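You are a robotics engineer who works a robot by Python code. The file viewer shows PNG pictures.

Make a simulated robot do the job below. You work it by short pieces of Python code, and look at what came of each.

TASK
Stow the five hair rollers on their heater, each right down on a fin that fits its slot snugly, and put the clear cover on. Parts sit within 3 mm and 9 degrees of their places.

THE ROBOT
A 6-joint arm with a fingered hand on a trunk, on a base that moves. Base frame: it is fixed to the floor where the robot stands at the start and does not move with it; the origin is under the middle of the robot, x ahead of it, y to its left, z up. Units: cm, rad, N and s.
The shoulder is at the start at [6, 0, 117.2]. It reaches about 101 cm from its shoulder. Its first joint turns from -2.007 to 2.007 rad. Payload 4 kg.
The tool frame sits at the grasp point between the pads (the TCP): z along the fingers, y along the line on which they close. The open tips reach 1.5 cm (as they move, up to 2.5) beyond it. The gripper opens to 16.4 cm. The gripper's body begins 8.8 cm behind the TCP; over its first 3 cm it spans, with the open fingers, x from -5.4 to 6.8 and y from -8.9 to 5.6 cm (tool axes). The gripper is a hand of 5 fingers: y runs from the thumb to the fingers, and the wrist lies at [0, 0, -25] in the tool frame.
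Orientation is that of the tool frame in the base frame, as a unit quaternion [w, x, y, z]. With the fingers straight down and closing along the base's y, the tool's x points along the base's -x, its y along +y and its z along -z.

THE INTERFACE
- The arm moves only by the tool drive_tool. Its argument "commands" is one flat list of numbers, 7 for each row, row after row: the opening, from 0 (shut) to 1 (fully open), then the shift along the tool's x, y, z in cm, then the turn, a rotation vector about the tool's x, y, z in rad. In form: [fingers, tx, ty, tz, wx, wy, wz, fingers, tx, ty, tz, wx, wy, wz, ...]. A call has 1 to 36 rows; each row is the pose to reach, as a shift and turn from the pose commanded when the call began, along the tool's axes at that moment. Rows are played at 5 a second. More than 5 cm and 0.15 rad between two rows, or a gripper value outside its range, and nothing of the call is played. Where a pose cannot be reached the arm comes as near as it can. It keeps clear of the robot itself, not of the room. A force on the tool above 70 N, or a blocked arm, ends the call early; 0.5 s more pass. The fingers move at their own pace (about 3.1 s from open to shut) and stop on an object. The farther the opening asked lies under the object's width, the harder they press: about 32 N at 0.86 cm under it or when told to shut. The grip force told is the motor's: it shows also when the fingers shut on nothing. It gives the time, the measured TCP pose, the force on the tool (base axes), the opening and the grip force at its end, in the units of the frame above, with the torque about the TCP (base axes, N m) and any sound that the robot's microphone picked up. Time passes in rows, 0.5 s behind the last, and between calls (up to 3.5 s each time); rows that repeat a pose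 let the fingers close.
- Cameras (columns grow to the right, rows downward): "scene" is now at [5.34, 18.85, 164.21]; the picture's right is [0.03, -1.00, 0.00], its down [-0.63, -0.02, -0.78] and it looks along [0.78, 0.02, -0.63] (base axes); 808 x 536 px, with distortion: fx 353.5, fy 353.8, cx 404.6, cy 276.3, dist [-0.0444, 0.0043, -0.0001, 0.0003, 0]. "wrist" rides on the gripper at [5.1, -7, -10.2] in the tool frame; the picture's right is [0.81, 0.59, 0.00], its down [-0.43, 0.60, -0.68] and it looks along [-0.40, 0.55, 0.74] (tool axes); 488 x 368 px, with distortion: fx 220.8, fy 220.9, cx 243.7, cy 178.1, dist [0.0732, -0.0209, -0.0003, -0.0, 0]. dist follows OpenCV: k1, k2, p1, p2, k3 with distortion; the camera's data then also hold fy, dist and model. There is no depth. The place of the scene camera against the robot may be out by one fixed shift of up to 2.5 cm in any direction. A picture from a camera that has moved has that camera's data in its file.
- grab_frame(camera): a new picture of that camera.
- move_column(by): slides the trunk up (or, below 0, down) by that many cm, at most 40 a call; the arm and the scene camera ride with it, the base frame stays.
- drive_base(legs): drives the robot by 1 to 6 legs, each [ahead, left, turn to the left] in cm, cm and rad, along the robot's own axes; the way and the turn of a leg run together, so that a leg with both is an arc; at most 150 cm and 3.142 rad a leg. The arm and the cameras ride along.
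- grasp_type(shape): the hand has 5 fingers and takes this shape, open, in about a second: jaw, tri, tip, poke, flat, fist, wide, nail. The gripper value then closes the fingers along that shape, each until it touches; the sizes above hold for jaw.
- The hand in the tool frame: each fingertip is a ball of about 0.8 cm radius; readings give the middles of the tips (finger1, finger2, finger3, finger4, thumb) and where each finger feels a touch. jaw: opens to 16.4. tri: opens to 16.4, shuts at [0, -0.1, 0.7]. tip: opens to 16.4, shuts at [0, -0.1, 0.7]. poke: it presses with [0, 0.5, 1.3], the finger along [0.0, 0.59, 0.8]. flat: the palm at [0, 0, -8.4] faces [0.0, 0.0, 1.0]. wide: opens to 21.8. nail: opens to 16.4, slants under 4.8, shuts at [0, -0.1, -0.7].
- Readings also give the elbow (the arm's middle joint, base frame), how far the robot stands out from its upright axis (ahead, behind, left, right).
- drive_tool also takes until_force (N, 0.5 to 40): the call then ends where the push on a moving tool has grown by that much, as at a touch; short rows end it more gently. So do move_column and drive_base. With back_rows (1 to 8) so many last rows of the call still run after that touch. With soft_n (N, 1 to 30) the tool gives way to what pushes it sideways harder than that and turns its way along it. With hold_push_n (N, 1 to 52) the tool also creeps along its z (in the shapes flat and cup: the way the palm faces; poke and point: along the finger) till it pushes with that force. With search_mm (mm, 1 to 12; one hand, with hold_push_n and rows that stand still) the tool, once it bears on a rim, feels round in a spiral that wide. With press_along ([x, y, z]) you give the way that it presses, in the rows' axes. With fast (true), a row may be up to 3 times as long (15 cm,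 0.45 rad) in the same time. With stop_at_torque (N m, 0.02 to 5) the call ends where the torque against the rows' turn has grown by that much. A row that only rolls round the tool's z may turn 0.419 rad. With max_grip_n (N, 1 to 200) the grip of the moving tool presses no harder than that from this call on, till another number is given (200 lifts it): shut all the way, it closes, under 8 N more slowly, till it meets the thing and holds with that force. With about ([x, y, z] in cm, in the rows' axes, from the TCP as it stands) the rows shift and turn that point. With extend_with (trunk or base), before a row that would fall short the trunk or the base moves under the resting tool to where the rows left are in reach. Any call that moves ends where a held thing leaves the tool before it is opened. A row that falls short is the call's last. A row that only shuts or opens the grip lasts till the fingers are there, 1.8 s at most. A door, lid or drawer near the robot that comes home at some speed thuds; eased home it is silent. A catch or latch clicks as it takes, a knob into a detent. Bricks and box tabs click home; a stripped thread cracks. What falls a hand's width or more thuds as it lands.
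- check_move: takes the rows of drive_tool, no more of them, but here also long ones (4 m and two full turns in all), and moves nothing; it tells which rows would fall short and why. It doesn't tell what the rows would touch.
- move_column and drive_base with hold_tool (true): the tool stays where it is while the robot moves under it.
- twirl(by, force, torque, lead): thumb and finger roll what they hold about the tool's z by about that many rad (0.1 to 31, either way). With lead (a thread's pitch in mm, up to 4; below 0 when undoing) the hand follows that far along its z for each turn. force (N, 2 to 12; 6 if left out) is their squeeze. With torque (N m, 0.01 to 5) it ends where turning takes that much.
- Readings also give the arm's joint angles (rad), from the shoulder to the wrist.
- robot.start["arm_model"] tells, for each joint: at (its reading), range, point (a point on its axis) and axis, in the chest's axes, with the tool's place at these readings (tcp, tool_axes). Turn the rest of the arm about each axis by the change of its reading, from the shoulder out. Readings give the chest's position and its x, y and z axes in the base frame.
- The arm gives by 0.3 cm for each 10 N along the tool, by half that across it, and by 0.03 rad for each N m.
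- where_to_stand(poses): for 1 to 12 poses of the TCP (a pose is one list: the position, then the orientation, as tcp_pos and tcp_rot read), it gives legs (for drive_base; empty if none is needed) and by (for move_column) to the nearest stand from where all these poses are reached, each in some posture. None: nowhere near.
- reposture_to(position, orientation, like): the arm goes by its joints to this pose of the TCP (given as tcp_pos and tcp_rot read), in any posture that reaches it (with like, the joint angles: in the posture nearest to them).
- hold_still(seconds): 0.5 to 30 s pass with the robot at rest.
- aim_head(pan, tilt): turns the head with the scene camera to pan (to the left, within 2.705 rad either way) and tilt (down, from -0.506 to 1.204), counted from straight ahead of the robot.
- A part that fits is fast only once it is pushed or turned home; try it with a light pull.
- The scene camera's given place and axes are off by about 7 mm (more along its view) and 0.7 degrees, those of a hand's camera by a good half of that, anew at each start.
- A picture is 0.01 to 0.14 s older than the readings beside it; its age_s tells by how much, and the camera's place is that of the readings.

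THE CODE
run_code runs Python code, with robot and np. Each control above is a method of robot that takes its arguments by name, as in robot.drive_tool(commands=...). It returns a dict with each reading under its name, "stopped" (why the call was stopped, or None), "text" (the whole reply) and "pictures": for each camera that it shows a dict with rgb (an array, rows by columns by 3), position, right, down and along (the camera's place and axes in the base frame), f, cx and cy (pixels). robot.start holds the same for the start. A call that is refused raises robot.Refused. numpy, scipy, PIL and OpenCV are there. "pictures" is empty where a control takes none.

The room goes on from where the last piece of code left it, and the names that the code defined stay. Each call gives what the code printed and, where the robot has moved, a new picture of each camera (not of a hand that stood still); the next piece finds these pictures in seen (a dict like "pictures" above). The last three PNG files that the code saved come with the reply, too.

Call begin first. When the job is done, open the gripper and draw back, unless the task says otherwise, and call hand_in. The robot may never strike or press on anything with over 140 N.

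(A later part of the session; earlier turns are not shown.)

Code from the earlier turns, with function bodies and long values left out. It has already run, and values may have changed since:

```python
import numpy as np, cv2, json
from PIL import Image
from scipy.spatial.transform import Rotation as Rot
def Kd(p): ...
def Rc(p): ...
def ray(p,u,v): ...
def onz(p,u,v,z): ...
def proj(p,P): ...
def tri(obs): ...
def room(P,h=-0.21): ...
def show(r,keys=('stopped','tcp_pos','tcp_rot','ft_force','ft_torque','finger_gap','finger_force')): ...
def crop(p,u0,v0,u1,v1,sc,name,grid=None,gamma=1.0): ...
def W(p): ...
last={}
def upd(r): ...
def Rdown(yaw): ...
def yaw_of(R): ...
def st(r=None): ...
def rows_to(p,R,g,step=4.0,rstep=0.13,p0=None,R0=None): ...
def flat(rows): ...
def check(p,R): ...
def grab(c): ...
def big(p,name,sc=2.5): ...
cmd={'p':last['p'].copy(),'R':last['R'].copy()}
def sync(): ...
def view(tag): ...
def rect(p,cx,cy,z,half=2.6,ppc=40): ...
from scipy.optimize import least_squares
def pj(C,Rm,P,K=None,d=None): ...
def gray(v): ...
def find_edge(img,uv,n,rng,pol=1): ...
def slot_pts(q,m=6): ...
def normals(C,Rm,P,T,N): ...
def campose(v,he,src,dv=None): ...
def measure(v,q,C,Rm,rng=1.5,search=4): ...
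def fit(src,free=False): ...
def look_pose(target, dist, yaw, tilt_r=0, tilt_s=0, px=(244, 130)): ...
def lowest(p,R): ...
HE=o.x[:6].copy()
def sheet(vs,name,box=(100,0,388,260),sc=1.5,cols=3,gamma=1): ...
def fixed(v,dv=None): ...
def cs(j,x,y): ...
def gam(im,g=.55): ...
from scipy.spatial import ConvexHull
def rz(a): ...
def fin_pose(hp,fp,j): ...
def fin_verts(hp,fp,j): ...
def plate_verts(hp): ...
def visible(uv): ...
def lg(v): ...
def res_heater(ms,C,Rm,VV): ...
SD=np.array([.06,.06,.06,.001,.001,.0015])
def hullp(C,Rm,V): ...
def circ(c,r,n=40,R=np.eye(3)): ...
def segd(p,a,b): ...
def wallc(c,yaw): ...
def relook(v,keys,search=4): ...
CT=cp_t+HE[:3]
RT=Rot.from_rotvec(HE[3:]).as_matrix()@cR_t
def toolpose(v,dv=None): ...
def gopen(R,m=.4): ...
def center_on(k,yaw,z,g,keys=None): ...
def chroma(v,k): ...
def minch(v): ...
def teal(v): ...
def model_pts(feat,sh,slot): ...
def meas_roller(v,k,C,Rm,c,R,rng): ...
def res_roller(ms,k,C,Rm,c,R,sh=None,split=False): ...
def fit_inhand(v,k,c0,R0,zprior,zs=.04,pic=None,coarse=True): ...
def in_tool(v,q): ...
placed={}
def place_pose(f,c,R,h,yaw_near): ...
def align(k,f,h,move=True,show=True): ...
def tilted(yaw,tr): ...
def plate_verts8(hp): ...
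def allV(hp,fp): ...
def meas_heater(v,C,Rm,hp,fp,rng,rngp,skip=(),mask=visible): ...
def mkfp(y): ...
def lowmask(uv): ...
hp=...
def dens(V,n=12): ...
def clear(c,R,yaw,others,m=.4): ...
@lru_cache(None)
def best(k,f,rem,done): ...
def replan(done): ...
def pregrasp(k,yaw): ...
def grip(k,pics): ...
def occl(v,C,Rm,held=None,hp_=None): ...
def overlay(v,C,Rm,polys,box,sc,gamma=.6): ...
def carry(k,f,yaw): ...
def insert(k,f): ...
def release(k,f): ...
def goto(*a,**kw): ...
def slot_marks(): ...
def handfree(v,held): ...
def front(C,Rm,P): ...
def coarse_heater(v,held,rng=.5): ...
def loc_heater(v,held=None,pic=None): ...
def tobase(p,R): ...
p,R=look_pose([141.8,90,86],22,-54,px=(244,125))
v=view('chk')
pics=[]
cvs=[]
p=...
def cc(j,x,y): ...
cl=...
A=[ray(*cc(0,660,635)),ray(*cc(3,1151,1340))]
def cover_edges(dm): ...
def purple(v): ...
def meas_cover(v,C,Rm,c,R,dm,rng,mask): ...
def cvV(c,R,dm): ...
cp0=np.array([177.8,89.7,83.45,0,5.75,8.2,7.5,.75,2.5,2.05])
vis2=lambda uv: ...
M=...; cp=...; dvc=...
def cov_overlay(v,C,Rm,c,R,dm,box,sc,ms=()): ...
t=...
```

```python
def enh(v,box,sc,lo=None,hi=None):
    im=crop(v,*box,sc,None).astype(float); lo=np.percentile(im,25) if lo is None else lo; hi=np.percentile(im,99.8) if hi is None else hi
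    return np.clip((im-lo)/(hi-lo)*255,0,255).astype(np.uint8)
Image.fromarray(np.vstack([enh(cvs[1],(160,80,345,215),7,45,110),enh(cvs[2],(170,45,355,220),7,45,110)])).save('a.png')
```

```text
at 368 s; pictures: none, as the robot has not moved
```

View /workdir/runs/start0/a.png

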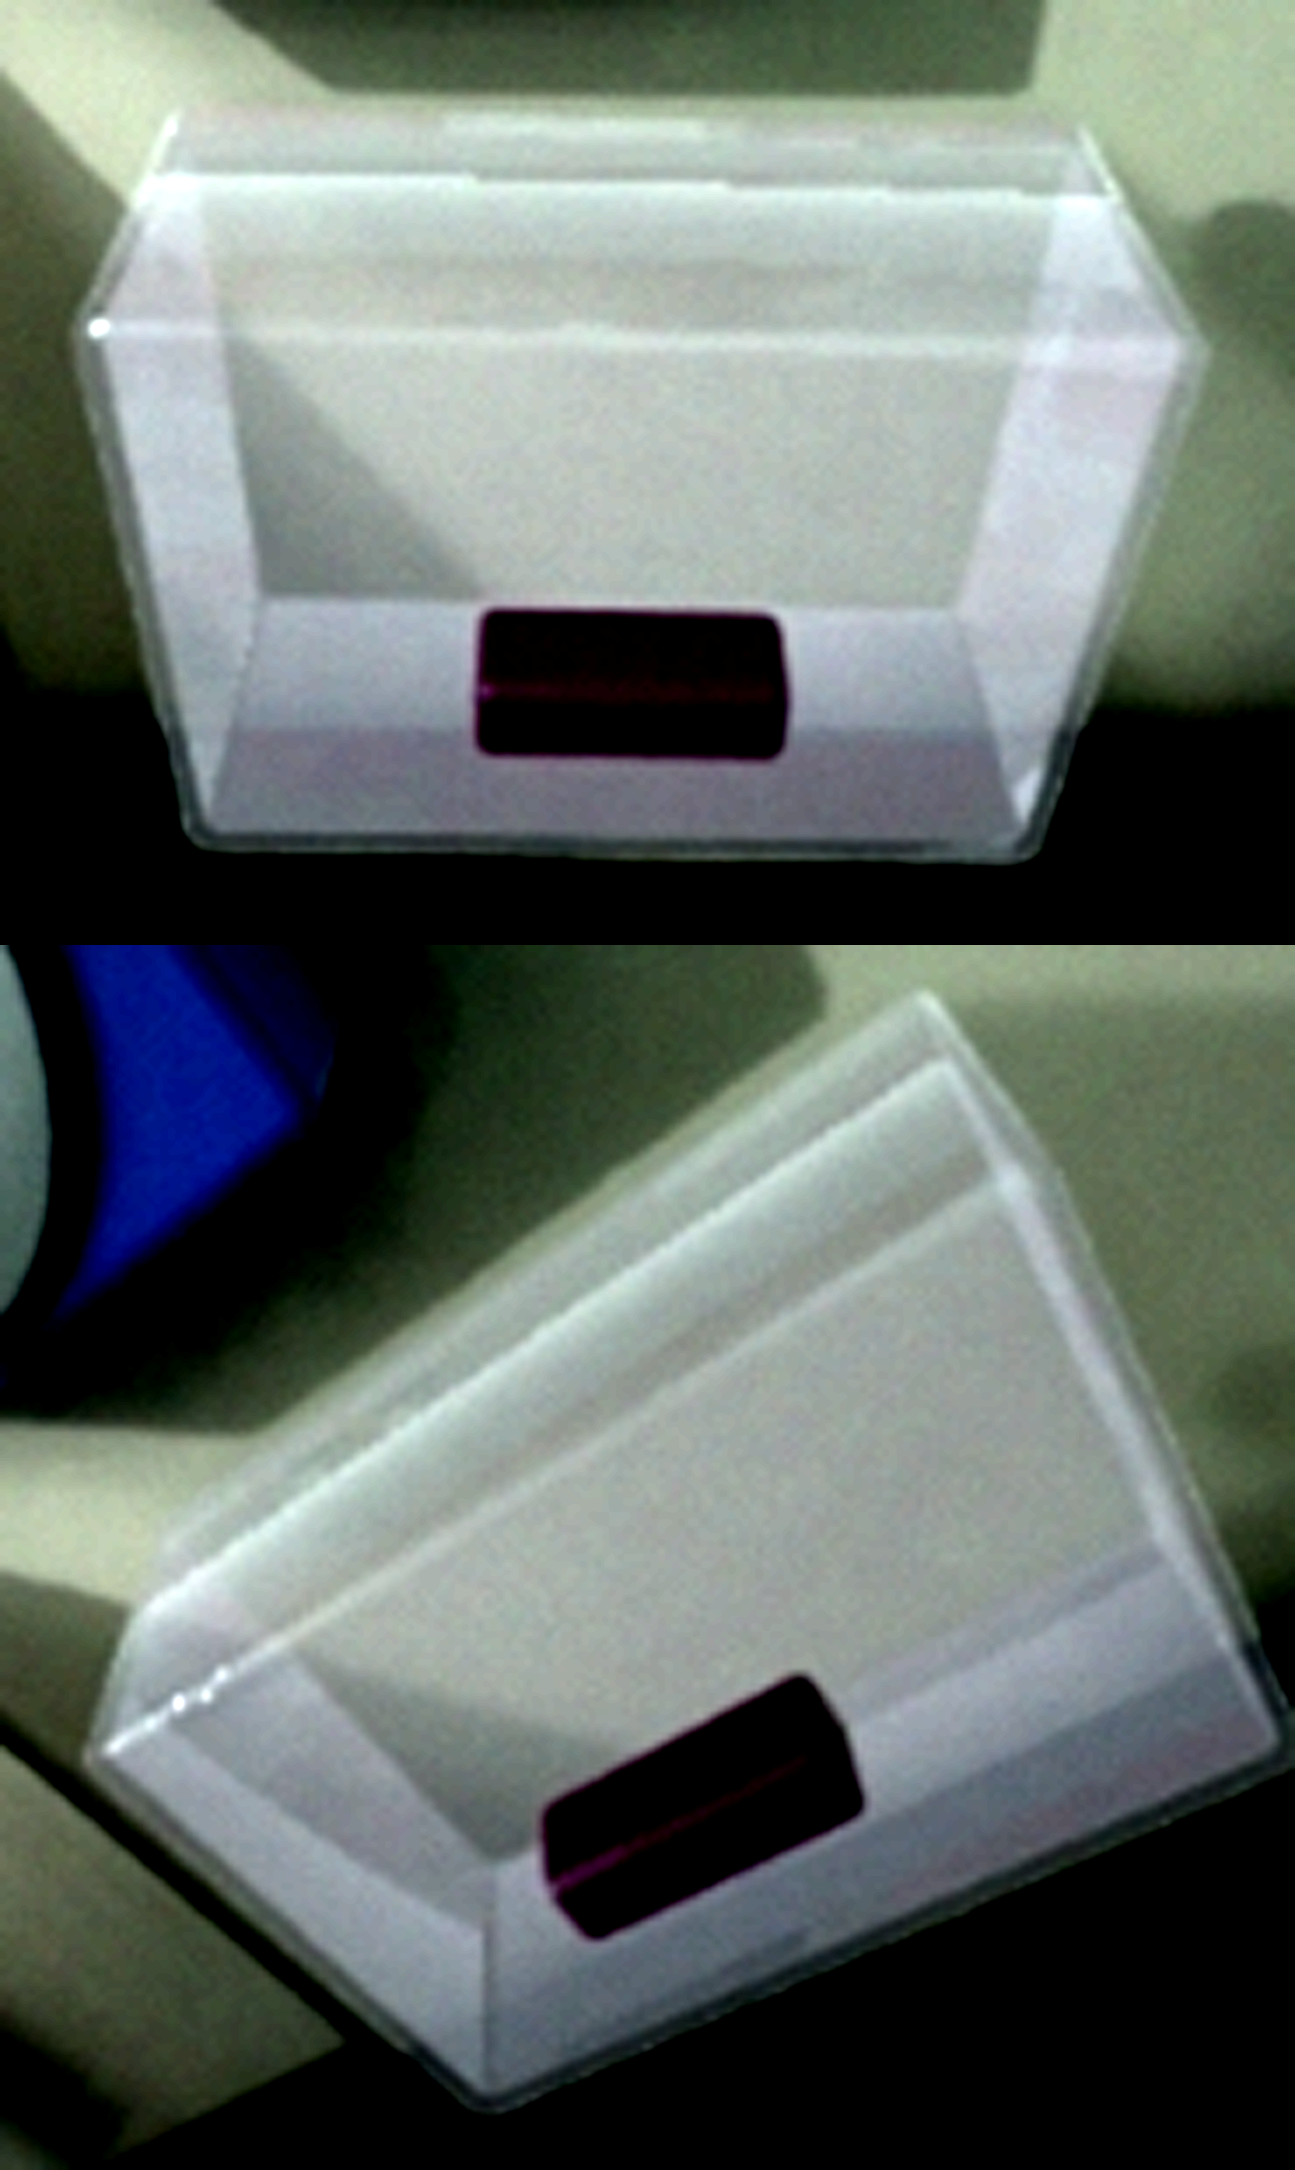

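```python
# dims: ha,hl,H,ka,kl,kh,ia,il
def cover_edges(dm):
    ha,hl,Hh,ka,kl,kh,ia,il=dm; S=np.array([[1,1],[-1,1],[-1,-1],[1,-1]])
    return np.vstack([np.c_[S*[ha,hl],np.zeros(4)],np.c_[S*[ia,il],np.full(4,-Hh)]]),np.vstack([np.c_[S*[ka,kl],np.full(4,kh)],np.c_[S*[ka,kl],np.zeros(4)]])
def blue(v):
    if 'bl' not in v: v['bl']=cv2.GaussianBlur(v['rgb'][...,2].astype(float),(0,0),.5)
    return v['bl']
def meas_cover(v,C,Rm,c,R,dm,rng,mask,use=(0,1,2),kmask=None):
    out=[]; V,Vk=cvV(c,R,dm); kh=cv2.convexHull(pj(C,Rm,Vk).astype(np.float32))
    for i in range(4):
        a,b=i,(i+1)%4; N=(V[a]+V[b])/2-V[:4].mean(0); N/=np.linalg.norm(N)
        if N@(C-V[a])>-1: continue
        for o_,pol,u_ in ((0,-1,0),(4,1,2)):
            if u_ not in use: continue
            t=np.linspace(.1,.9,36); P=V[a+o_]+t[:,None]*(V[b+o_]-V[a+o_]); fr=front(C,Rm,P)
            uv,n=normals(C,Rm,P,np.tile((V[b]-V[a])/10,(len(t),1)),np.tile(N,(len(t),1)))
            e,g,ok=find_edge(blue(v),uv,n,rng,pol); ok&=(g>2.2)&mask(uv)&fr
            ok&=np.array([cv2.pointPolygonTest(kh,(float(x),float(y)),True)<-4 for x,y in uv])
            if ok.any(): out.append((0,a+o_,b+o_,t[ok],e[ok],n[ok]))
    if 1 in use:
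        cc_=(Vk-C)@Rm; U=cc_[:,:2]/cc_[:,2:]; h=ConvexHull(U).vertices; cen=Vk.mean(0)
        for a,b in zip(h,np.roll(h,-1)):
            Lp=np.linalg.norm(U[a]-U[b])*220
            if Lp<5: continue
            t=np.linspace(.2,.8,int(np.clip(Lp/3,3,30))); P=Vk[a]+t[:,None]*(Vk[b]-Vk[a])
            uv,n=normals(C,Rm,P,np.tile((Vk[b]-Vk[a])/10,(len(t),1)),(P-cen)/10)
            e,g,ok=find_edge(purple(v),uv,n,rng,-1); ok&=(g>5)&(kmask or mask)(uv)
            if ok.any(): out.append((1,a,b,t[ok],e[ok],n[ok]))
    return out
# a few more, closer views
for p,yaw in [([174,90,91.5],-54),([175,90,91],-90),([172,92,92],-125)]:
    goto(p,Rdown(yaw),hold=3,until_force=8); cvs.append(view('cov'))
cp0=np.array([177.85,89.69,83.42,-.023,5.7,8.3,7.55,.66,2.47,2.12,5.5,8.05]); cp=cp0.copy(); dvc=np.zeros((len(cvs),6))
for rng in (3.5,2.5,1.5,1.2):
    M=[meas_cover(v,*campose(v,HE,'cam',dvc[i]),cp[:3],rz(cp[3]),cp[4:],rng,vis2) for i,v in enumerate(cvs)]
    def res(x):
        VV=cvV(x[:3],rz(x[3]),x[4:12]); d=x[12:].reshape(-1,6)
        return np.concatenate([res_heater(M[i],*campose(v,HE,'cam',d[i]),VV) for i,v in enumerate(cvs)]+[(d/SD).ravel()*.7,(x[:12]-cp0)/[1,1,.3,.1,.5,.5,.3,.2,.2,.2,.3,.3]*.5])
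    o=least_squares(res,np.r_[cp,dvc.ravel()],loss='soft_l1',f_scale=.4,x_scale='jac'); cp,dvc=o.x[:12],o.x[12:].reshape(-1,6)
    print(np.std(o.fun),len(o.fun),np.round(cp,3).tolist())
print(dvc*[1,1,1,57,57,57])
t=[cov_overlay(cvs[i],*campose(cvs[i],HE,'cam',dvc[i]),cp[:3],rz(cp[3]),cp[4:],(130,25,370,230),3.3,M[i]) for i in (1,4,5,6)]
Image.fromarray(np.vstack([np.hstack(t[:2]),np.hstack(t[2:])])).save('a.png')
```

```text
stop None | p [174.08  89.91  91.73] yaw -53.7 z [-0.002, -0.006, -1.0] F [ 0.11 -0.49 -0.4 ] gap 16.32 gf 0.1 J [-0.35  0.97  0.    1.37 -0.    0.81 -0.28]
stop None | p [175.08  89.87  90.99] yaw -89.9 z [-0.003, 0.005, -1.0] F [-0.04  1.12 -0.4 ] gap 16.32 gf 0.0 J [-0.34  1.    0.    1.32  0.01  0.82  0.33]
stop None | p [171.92  92.12  91.89] yaw -124.9 z [0.003, -0.005, -1.0] F [0.64 0.34 0.1 ] gap 16.32 gf 0.1 J [-0.39  0.93  0.    1.42 -0.01  0.78  1.  ]
0.5859183637074233 1453 [177.874, 89.72, 83.479, -0.023, 5.661, 8.251, 7.468, 0.682, 2.441, 2.1, 5.389, 7.961]
0.24066643355603265 1485 [177.879, 89.723, 83.469, -0.024, 5.669, 8.261, 7.438, 0.679, 2.445, 2.111, 5.377, 7.955]
0.22907971352783849 1487 [177.878, 89.723, 83.472, -0.024, 5.666, 8.26, 7.435, 0.679, 2.445, 2.108, 5.374, 7.954]
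0.22205359876567035 1484 [177.878, 89.724, 83.471, -0.024, 5.668, 8.26, 7.432, 0.679, 2.445, 2.109, 5.373, 7.953]
[[-0.04 -0.01 -0.02 -0.01  0.    0.02]
 [ 0.01  0.04  0.12 -0.01 -0.02  0.01]
 [ 0.2  -0.06 -0.14  0.02 -0.01 -0.03]
 [-0.03  0.03  0.04  0.01 -0.    0.01]
 [-0.06 -0.07 -0.1  -0.01  0.02 -0.01]
 [ 0.1   0.    0.02  0.    0.01  0.01]
 [ 0.    0.02  0.   -0.02  0.01 -0.01]]
at 376 s; pictures: scene, wrist, a.png
```

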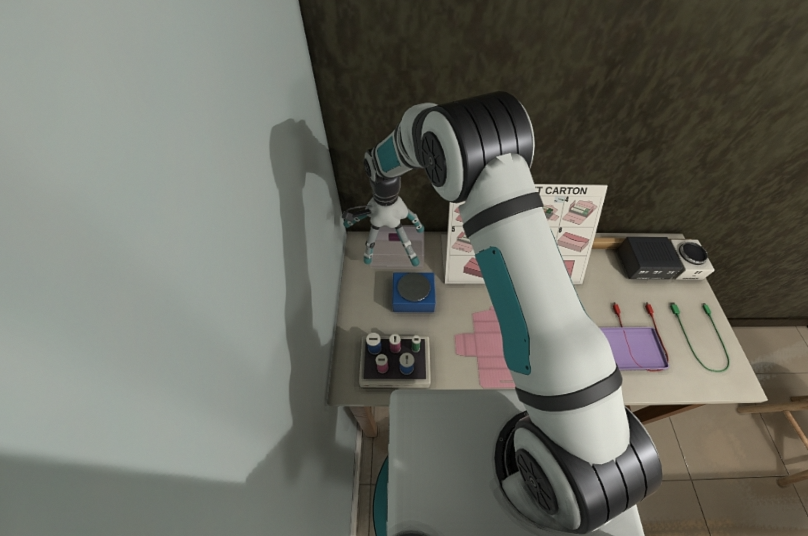

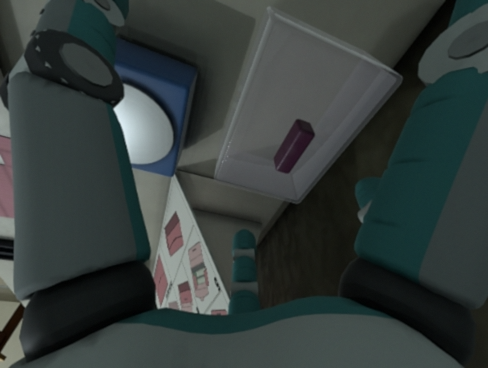

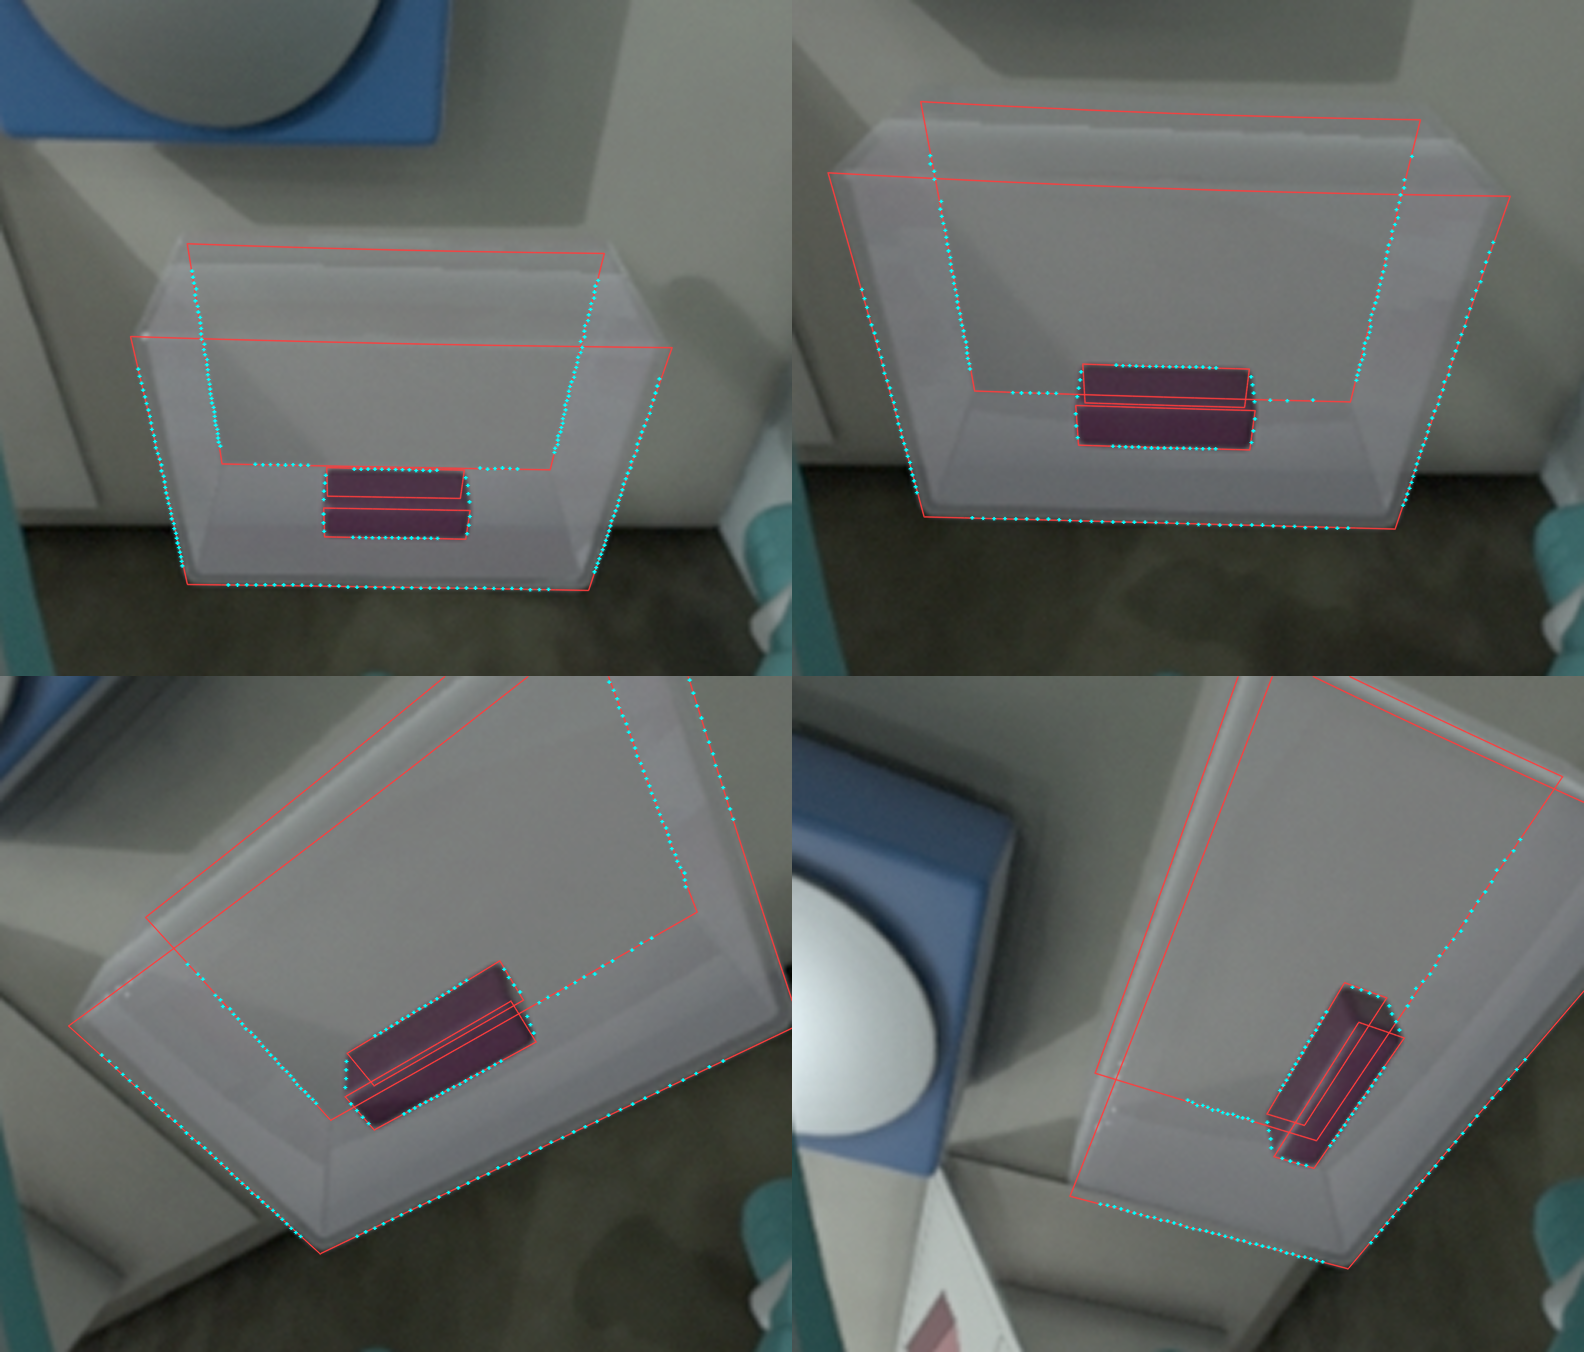

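```python
DM=cp[4:].copy()
def fit_cover(v,c,R,mask,rngs=(3,2,1.3),tilt_sd=.02,pic=None,use=(0,1,2),pos_sd=(.5,.5,.2),box=(120,0,380,290),kmask=None):
    c0_,R0_=c.copy(),R.copy(); x=np.zeros(6)
    def un(x): return c0_+x[:3],Rot.from_rotvec(x[3:]).as_matrix()@R0_
    for rng in rngs:
        ms=meas_cover(v,CT,RT,*un(x),DM,rng,mask,use,kmask)
        o=least_squares(lambda x:np.r_[res_heater(ms,CT,RT,cvV(*un(x),DM)),x/[*pos_sd,tilt_sd,tilt_sd,.05]*.3],x,loss='soft_l1',f_scale=.3,x_scale=[.1,.1,.1,.005,.005,.005]); x=o.x
    c,R=un(x); cov=np.linalg.inv(o.jac.T@o.jac)*.3**2
    print('cover top',np.round(c,3).tolist(),'bottom',np.round(c-DM[2]*R[:,2],3).tolist(),'tilt',np.degrees(-R[:2,2]),'ang %.2f'%np.degrees(np.arctan2(R[1,0],R[0,0])),'rms %.2f'%np.std(o.fun),'sd',np.sqrt(np.diag(cov))*[1,1,1,57,57,57],[(m[0],int(m[1]),len(m[3])) for m in ms])
    if pic is not None: pic.append(cov_overlay(v,CT,RT,c,R,DM,box,3.5,ms))
    return c,R
goto([174,89.7,91],Rdown(-91.4),g=.21,hold=8,until_force=8)
r=goto([177.9,89.72,88.5],Rdown(-91.4),step=1.5,hold=3,until_force=5); assert not r['stopped']
v=view('cov'); p,Rt=toolpose(v); pics=[]
def hmask(v):
    pl=dict(placed); placed.clear(); f=occl(v,None,None,None); placed.update(pl); return f
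def tmask(v):
    m=teal(v)
    def f(uv):
        ij=np.clip(np.round(uv).astype(int),0,[487,367]); return m[ij[:,1],ij[:,0]]==0
    return f
c,R=fit_cover(v,Rt.T@(cp[:3]-p),Rt.T@rz(cp[3]),hmask(v),tilt_sd=.002,pic=pics,kmask=tmask(v)); Image.fromarray(pics[0]).save('a.png')
```

```text
stop None | p [174.01  89.68  90.96] yaw -91.7 z [-0.001, -0.004, -1.0] F [-0.16  0.27  0.2 ] gap 3.45 gf 0.0 J [-0.35  0.98  0.    1.37 -0.    0.8   0.37]
stop None | p [177.85  89.57  88.6 ] yaw -91.7 z [-0.001, -0.004, -1.0] F [ 0.39  0.08 -1.4 ] gap 3.41 gf 0.1 J [-0.33  1.12  0.    1.16 -0.    0.86  0.35]
cover top [0.274, -0.195, 5.115] bottom [0.295, -0.19, 12.548] tilt [0.16 0.04] ang 89.64 rms 0.28 sd [0.   0.01 0.01 0.06 0.05 0.09] [(0, 0, 15), (0, 4, 21), (0, 2, 9), (0, 3, 14), (0, 7, 14), (1, 3, 5), (1, 6, 14), (1, 5, 5), (1, 4, 4), (1, 0, 22)]
at 382 s; pictures: scene, wrist, a.png
```

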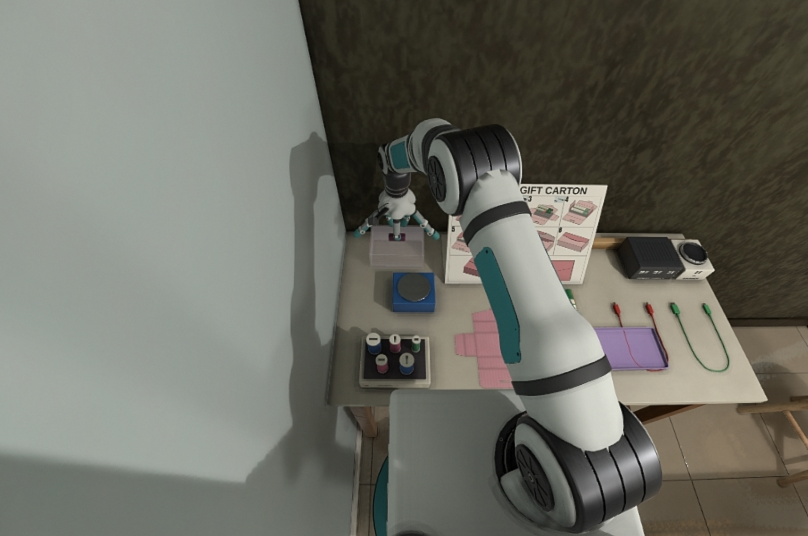

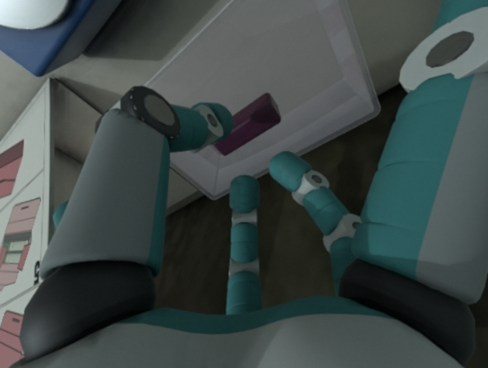

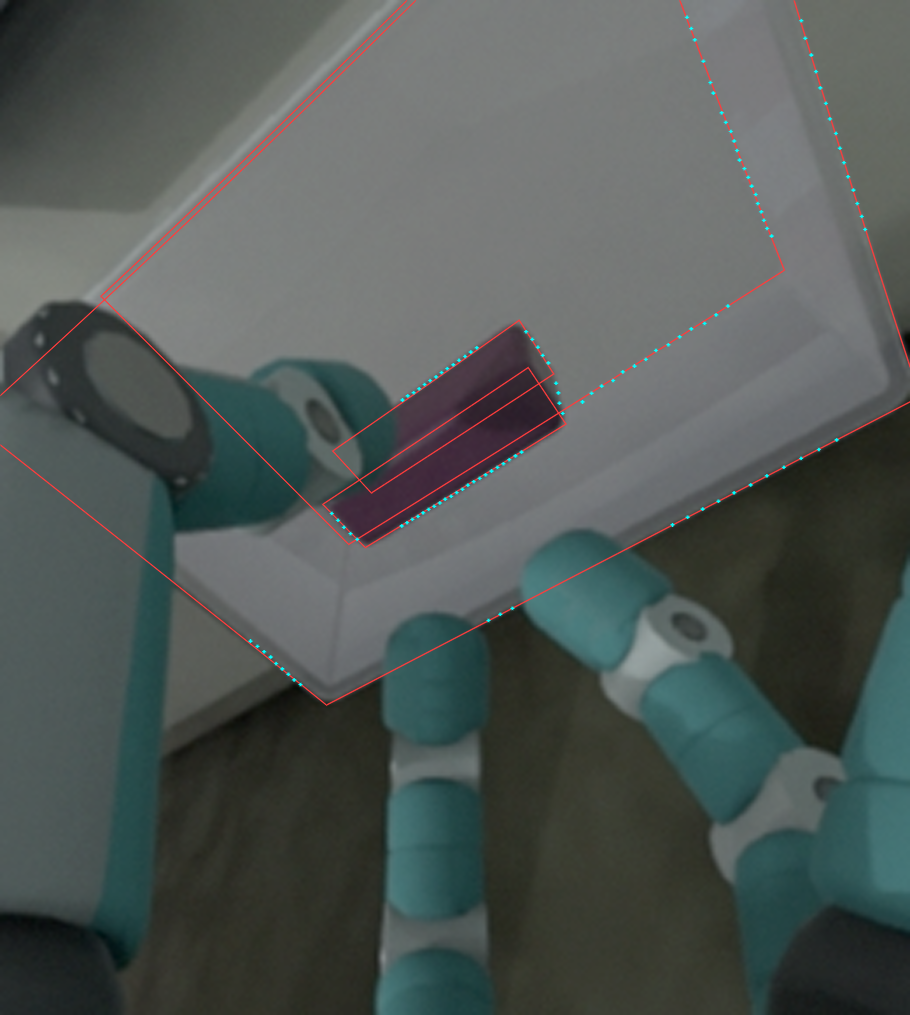

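```python
CAIM=np.array([0.03,-.13,1.72])
d=Rt@(c-CAIM)
goto(cmd['p']+[d[0],d[1],-.8],rz(np.radians(.36))@cmd['R'],step=1,hold=1,quiet=True)
r=goto(cmd['p']+[0,0,d[2]+.8],step=.5,hold=3,until_force=3)
v=view('cov'); pics=[]
c,R=fit_cover(v,CAIM.copy(),R,hmask(v),tilt_sd=.003,pic=pics,kmask=tmask(v)); Image.fromarray(pics[0]).save('a.png'); vcpre=v; cpre=(c.copy(),R.copy())
print(last['r']['fingertips'],last['r'].get('touch'))
```

```text
stop stopped in row 8: the force on the tool changed by as much as was asked; the commanded pose now lies on the row's line, as far along as the tool got | p [177.68  90.01  85.18] yaw -91.1 z [-0.005, 0.007, -1.0] F [ 0.38 -0.33  1.6 ] gap 3.41 gf 0.1 J [-0.33  1.19  0.    1.12  0.01  0.83  0.34]
cover top [-0.104, 0.037, 1.708] bottom [-0.115, 0.066, 9.14] tilt [-0.09  0.23] ang 90.31 rms 0.23 sd [0.   0.01 0.01 0.07 0.04 0.08] [(0, 0, 6), (0, 4, 26), (0, 2, 14), (0, 3, 2), (0, 7, 11), (1, 3, 6), (1, 2, 7), (1, 6, 23), (1, 5, 6), (1, 4, 6), (1, 0, 12)]
[[11.3, -3.74, -1.12], [1.55, 2.01, 0.57], [-1.51, 1.96, 0.6], [-10.88, -3.5, -0.67], [-0.02, -2.44, 0.69]] [None, None, None, None, [-0.18, -2.69, 1.63]]
at 385 s; pictures: scene, wrist, a.png
```

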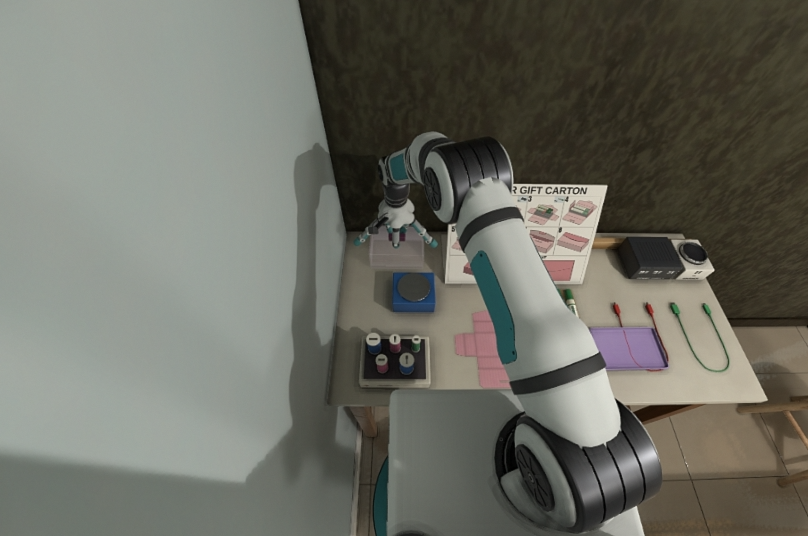

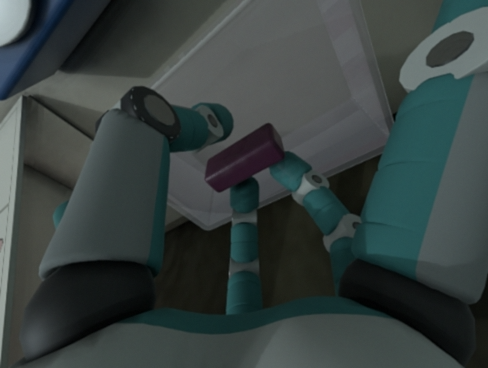

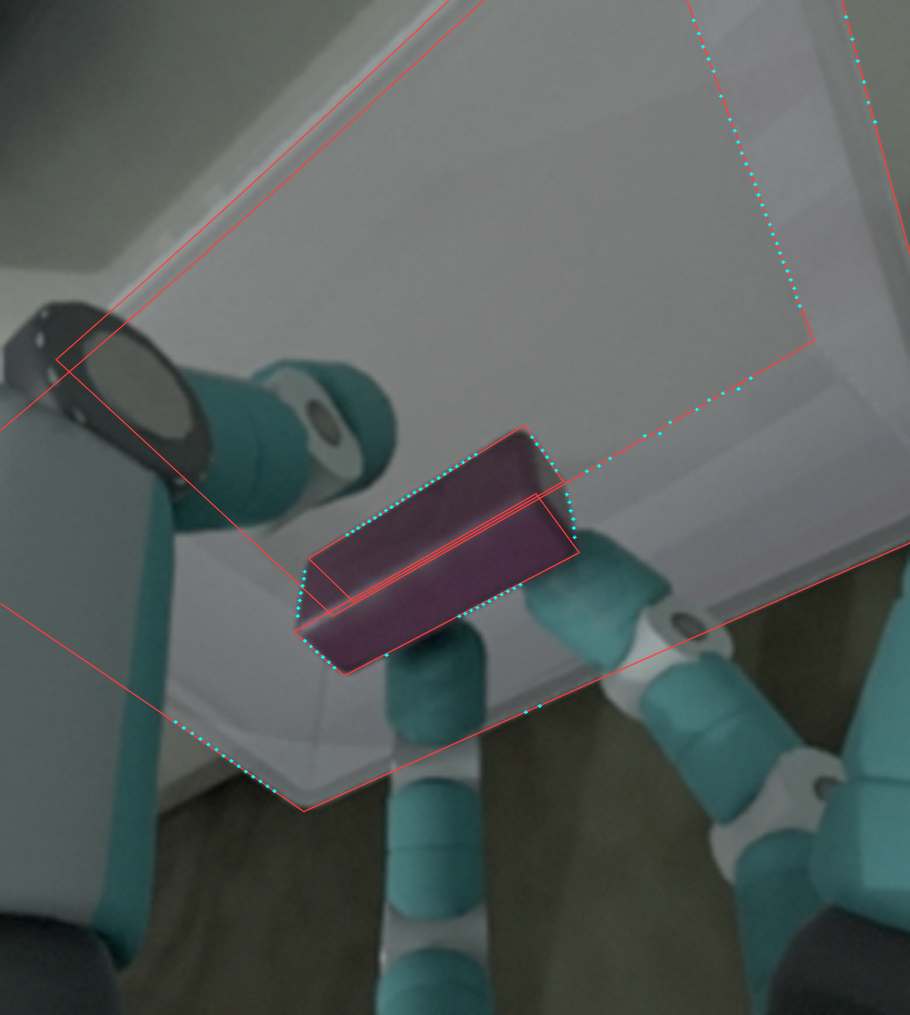

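```python
p,Rt=toolpose(v); CAIM=np.array([0.03,-.13,1.9]); d=Rt@(c-CAIM)
goto(cmd['p']+[0,0,.18],hold=1,quiet=True); goto(cmd['p']+[d[0],d[1],0],hold=3)
r=goto(g=0.0,hold=6,max_grip_n=7,quiet=True); r=goto(hold=3,max_grip_n=24); print(r['fingertips'],r.get('touch'),r.get('mean force'))
pics=[]; v=view('cov'); c,R=fit_cover(v,CAIM.copy(),R,hmask(v),tilt_sd=.01,pic=pics,kmask=tmask(v))
r=goto(cmd['p']+[0,0,1.5],step=.4,hold=4); print(r.get('mean force'),r.get('touch'))
v=view('cov'); c,R=fit_cover(v,c,R,hmask(v),tilt_sd=.03,pic=pics,kmask=tmask(v)); Image.fromarray(np.hstack(pics)).save('a.png')
```

```text
stop None | p [177.93  89.82  85.36] yaw -91.1 z [-0.003, 0.005, -1.0] F [ 0.56 -0.7   0.  ] gap 3.41 gf 0.0 J [-0.33  1.19  0.    1.12  0.01  0.83  0.34]
stop None | p [177.93  89.82  85.33] yaw -91.1 z [-0.005, 0.007, -1.0] F [ 0.68  0.15 -0.4 ] gap 1.39 gf 23.7 J [-0.33  1.19  0.    1.12  0.01  0.83  0.34]
[[9.1, -3.01, 0.41], [0.73, 1.21, 0.62], [-0.74, 1.24, 0.51], [-9.85, -3.16, 0.15], [-0.01, -1.43, 0.77]] [None, [0.7, 0.68, 0.61], [-0.67, 0.68, 0.58], None, [0.01, -0.97, 0.58]] [0.03, 0.32, 0.19]
cover top [0.005, -0.051, 1.734] bottom [-0.016, 0.047, 9.166] tilt [-0.17  0.75] ang 89.96 rms 0.22 sd [0.   0.01 0.01 0.07 0.05 0.1 ] [(0, 0, 4), (0, 4, 27), (0, 2, 9), (0, 3, 2), (0, 7, 14), (1, 3, 6), (1, 2, 3), (1, 6, 6), (1, 5, 6), (1, 4, 6), (1, 0, 6)]
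stop None | p [177.82  89.85  86.85] yaw -91.1 z [-0.003, 0.005, -1.0] F [ 0.01 -0.51 -0.9 ] gap 1.39 gf 24.1 J [-0.33  1.15  0.    1.15  0.01  0.84  0.34]
[-0.35, -0.24, -1.42] [None, [0.81, 0.7, 0.5], [-0.81, 0.67, 0.59], None, [0.01, -0.9, 0.69]]
cover top [0.009, -0.057, 1.744] bottom [0.009, 0.177, 9.173] tilt [0.  1.8] ang 89.95 rms 0.19 sd [0.   0.01 0.01 0.07 0.05 0.09] [(0, 0, 4), (0, 4, 28), (0, 2, 9), (0, 3, 2), (0, 7, 15), (1, 3, 6), (1, 2, 3), (1, 6, 6), (1, 5, 6), (1, 4, 6), (1, 0, 6)]
at 391 s; pictures: scene, wrist, a.png
```

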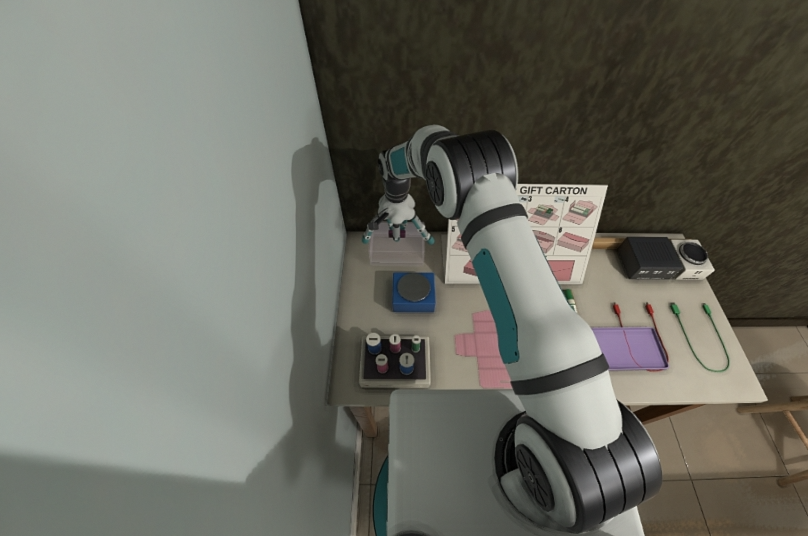

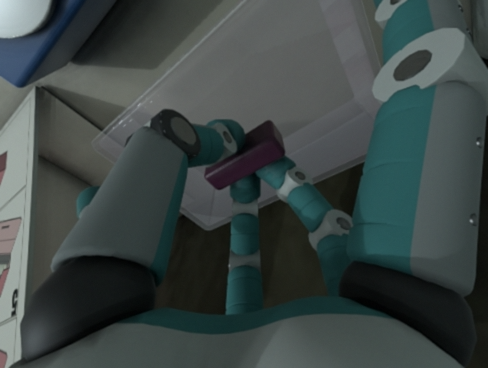

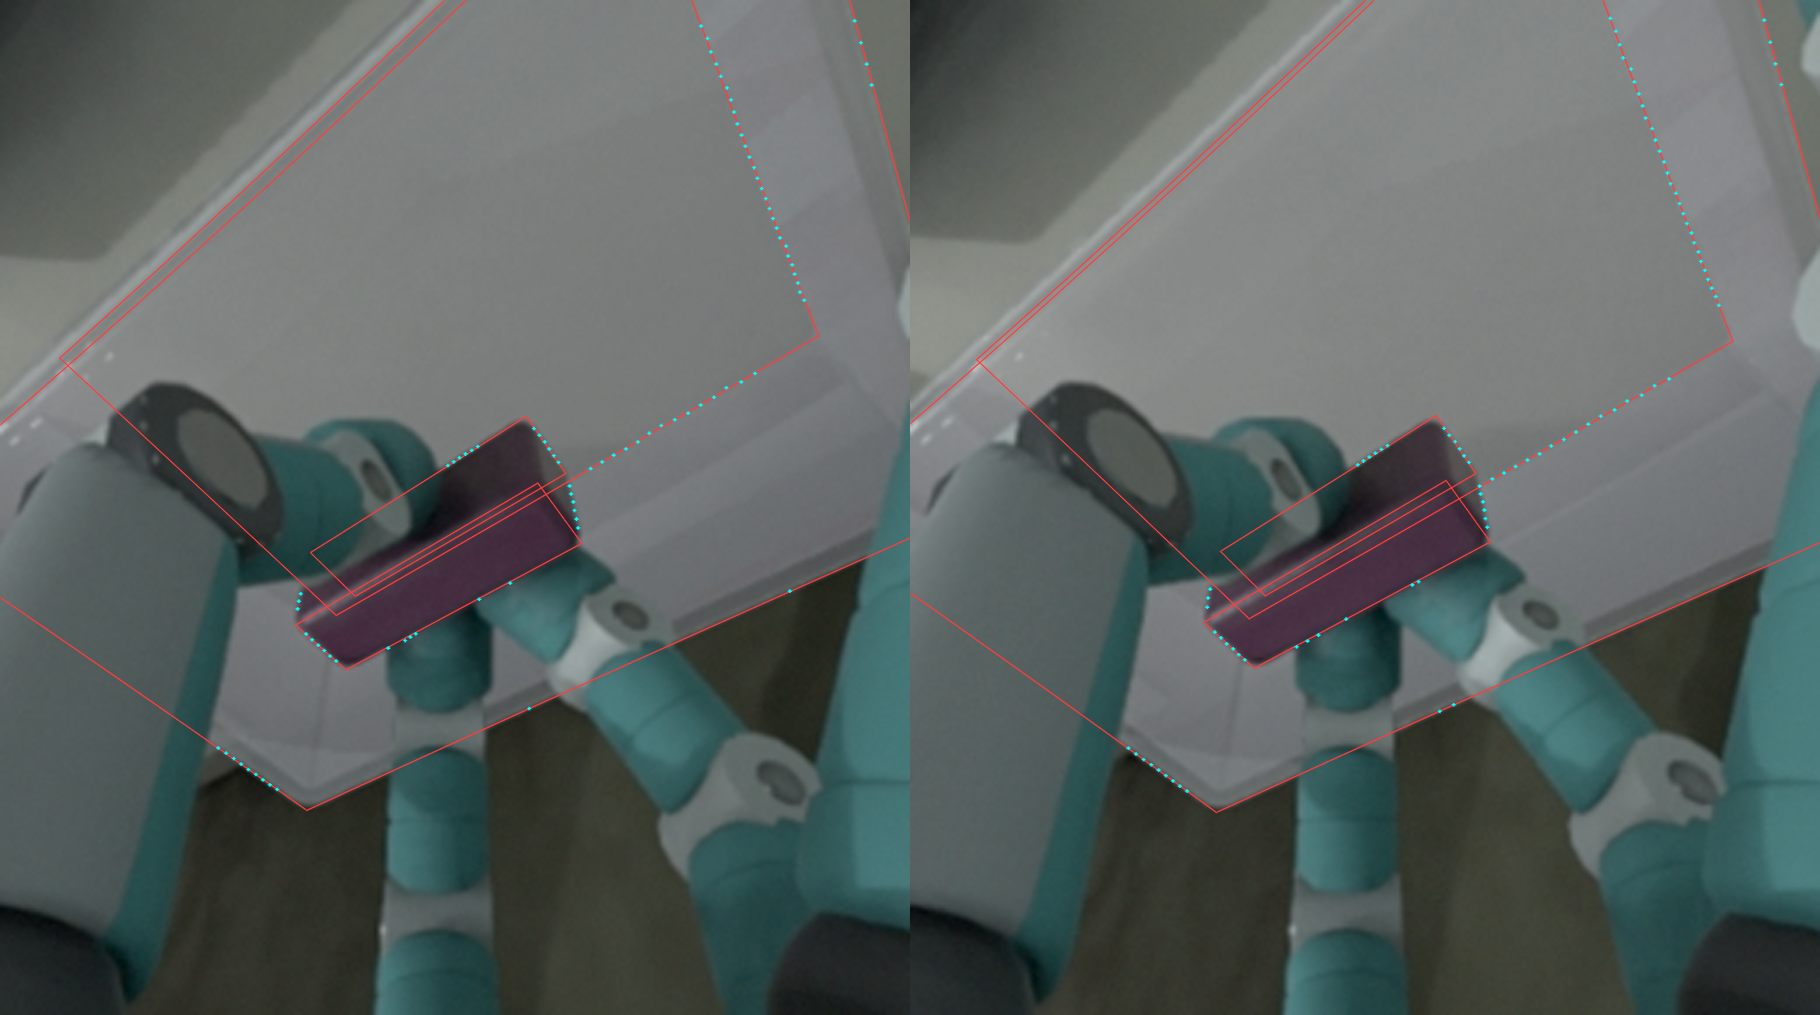

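```python
r=goto(cmd['p']+[-1,0,13],step=2,hold=2)
pics=[]; v=view('cov'); c,R=fit_cover(v,c,R,hmask(v),tilt_sd=.03,pic=pics,kmask=tmask(v))
r=goto([158,90,99.8],step=2.5,hold=3)
v=view('cov'); c,R=fit_cover(v,c,R,hmask(v),tilt_sd=.03,pic=pics,kmask=tmask(v))
ZL=hp[2]-hp[10]
def cover_pose(c,R,h):
    Rt=rz(hp[3])@R.T; return np.array([hp[0],hp[1],ZL+h])-Rt@(c-DM[2]*R[:,2]),Rt
p,Rt=cover_pose(c,R,9.5); print(p,yaw_of(Rt),Rt[:,2],ZL)
r=goto(p,Rt,step=2.5,hold=4,until_force=5)
v=view('cov'); c,R=fit_cover(v,c,R,hmask(v),tilt_sd=.01,rngs=(1.5,1.2),pic=pics,kmask=tmask(v))
Image.fromarray(np.hstack(pics[1:])).save('a.png')
```

```text
stop None | p [176.91  90.04  99.77] yaw -91.1 z [-0.003, 0.005, -1.0] F [-1.03 -0.94 -1.9 ] gap 1.39 gf 23.5 J [-0.34  0.9   0.    1.26  0.01  0.98  0.35]
cover top [0.006, -0.082, 1.756] bottom [0.033, 0.155, 9.184] tilt [0.21 1.83] ang 90.17 rms 0.21 sd [0.   0.01 0.01 0.07 0.05 0.1 ] [(0, 0, 4), (0, 4, 23), (0, 2, 8), (0, 3, 2), (0, 7, 15), (1, 3, 6), (1, 2, 3), (1, 6, 6), (1, 5, 6), (1, 4, 6), (1, 0, 3)]
stop None | p [158.07  89.93  99.68] yaw -91.1 z [-0.009, 0.005, -1.0] F [ 0.26  0.67 -1.3 ] gap 1.4 gf 24.0 J [-0.46  0.5   0.    1.97  0.01  0.67  0.46]
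cover top [0.012, -0.083, 1.753] bottom [0.067, 0.239, 9.178] tilt [0.43 2.48] ang 90.26 rms 0.28 sd [0.01 0.01 0.01 0.1  0.07 0.12] [(0, 0, 4), (0, 4, 23), (0, 3, 2), (0, 7, 5), (1, 3, 6), (1, 2, 3), (1, 6, 6), (1, 5, 6), (1, 4, 6), (1, 0, 5)]
[141.98  90.08  98.76] -90.09979191176555 [-0.04 -0.01 -1.  ] 80.08137463806061
stop None | p [141.97  90.17  98.94] yaw -90.0 z [-0.042, -0.007, -0.999] F [ 0.1   0.02 -2.4 ] gap 1.4 gf 23.8 J [-0.66  0.28  0.    2.37  0.04  0.52  0.62]
cover top [0.016, -0.105, 1.758] bottom [0.094, 0.128, 9.186] tilt [0.6  1.79] ang 90.17 rms 0.21 sd [0.   0.01 0.01 0.18 0.05 0.1 ] [(0, 0, 4), (0, 4, 28), (0, 3, 2), (0, 7, 1), (1, 3, 6), (1, 2, 3), (1, 6, 6), (1, 5, 6), (1, 4, 6), (1, 0, 6)]
at 403 s; pictures: scene, wrist, a.png
```

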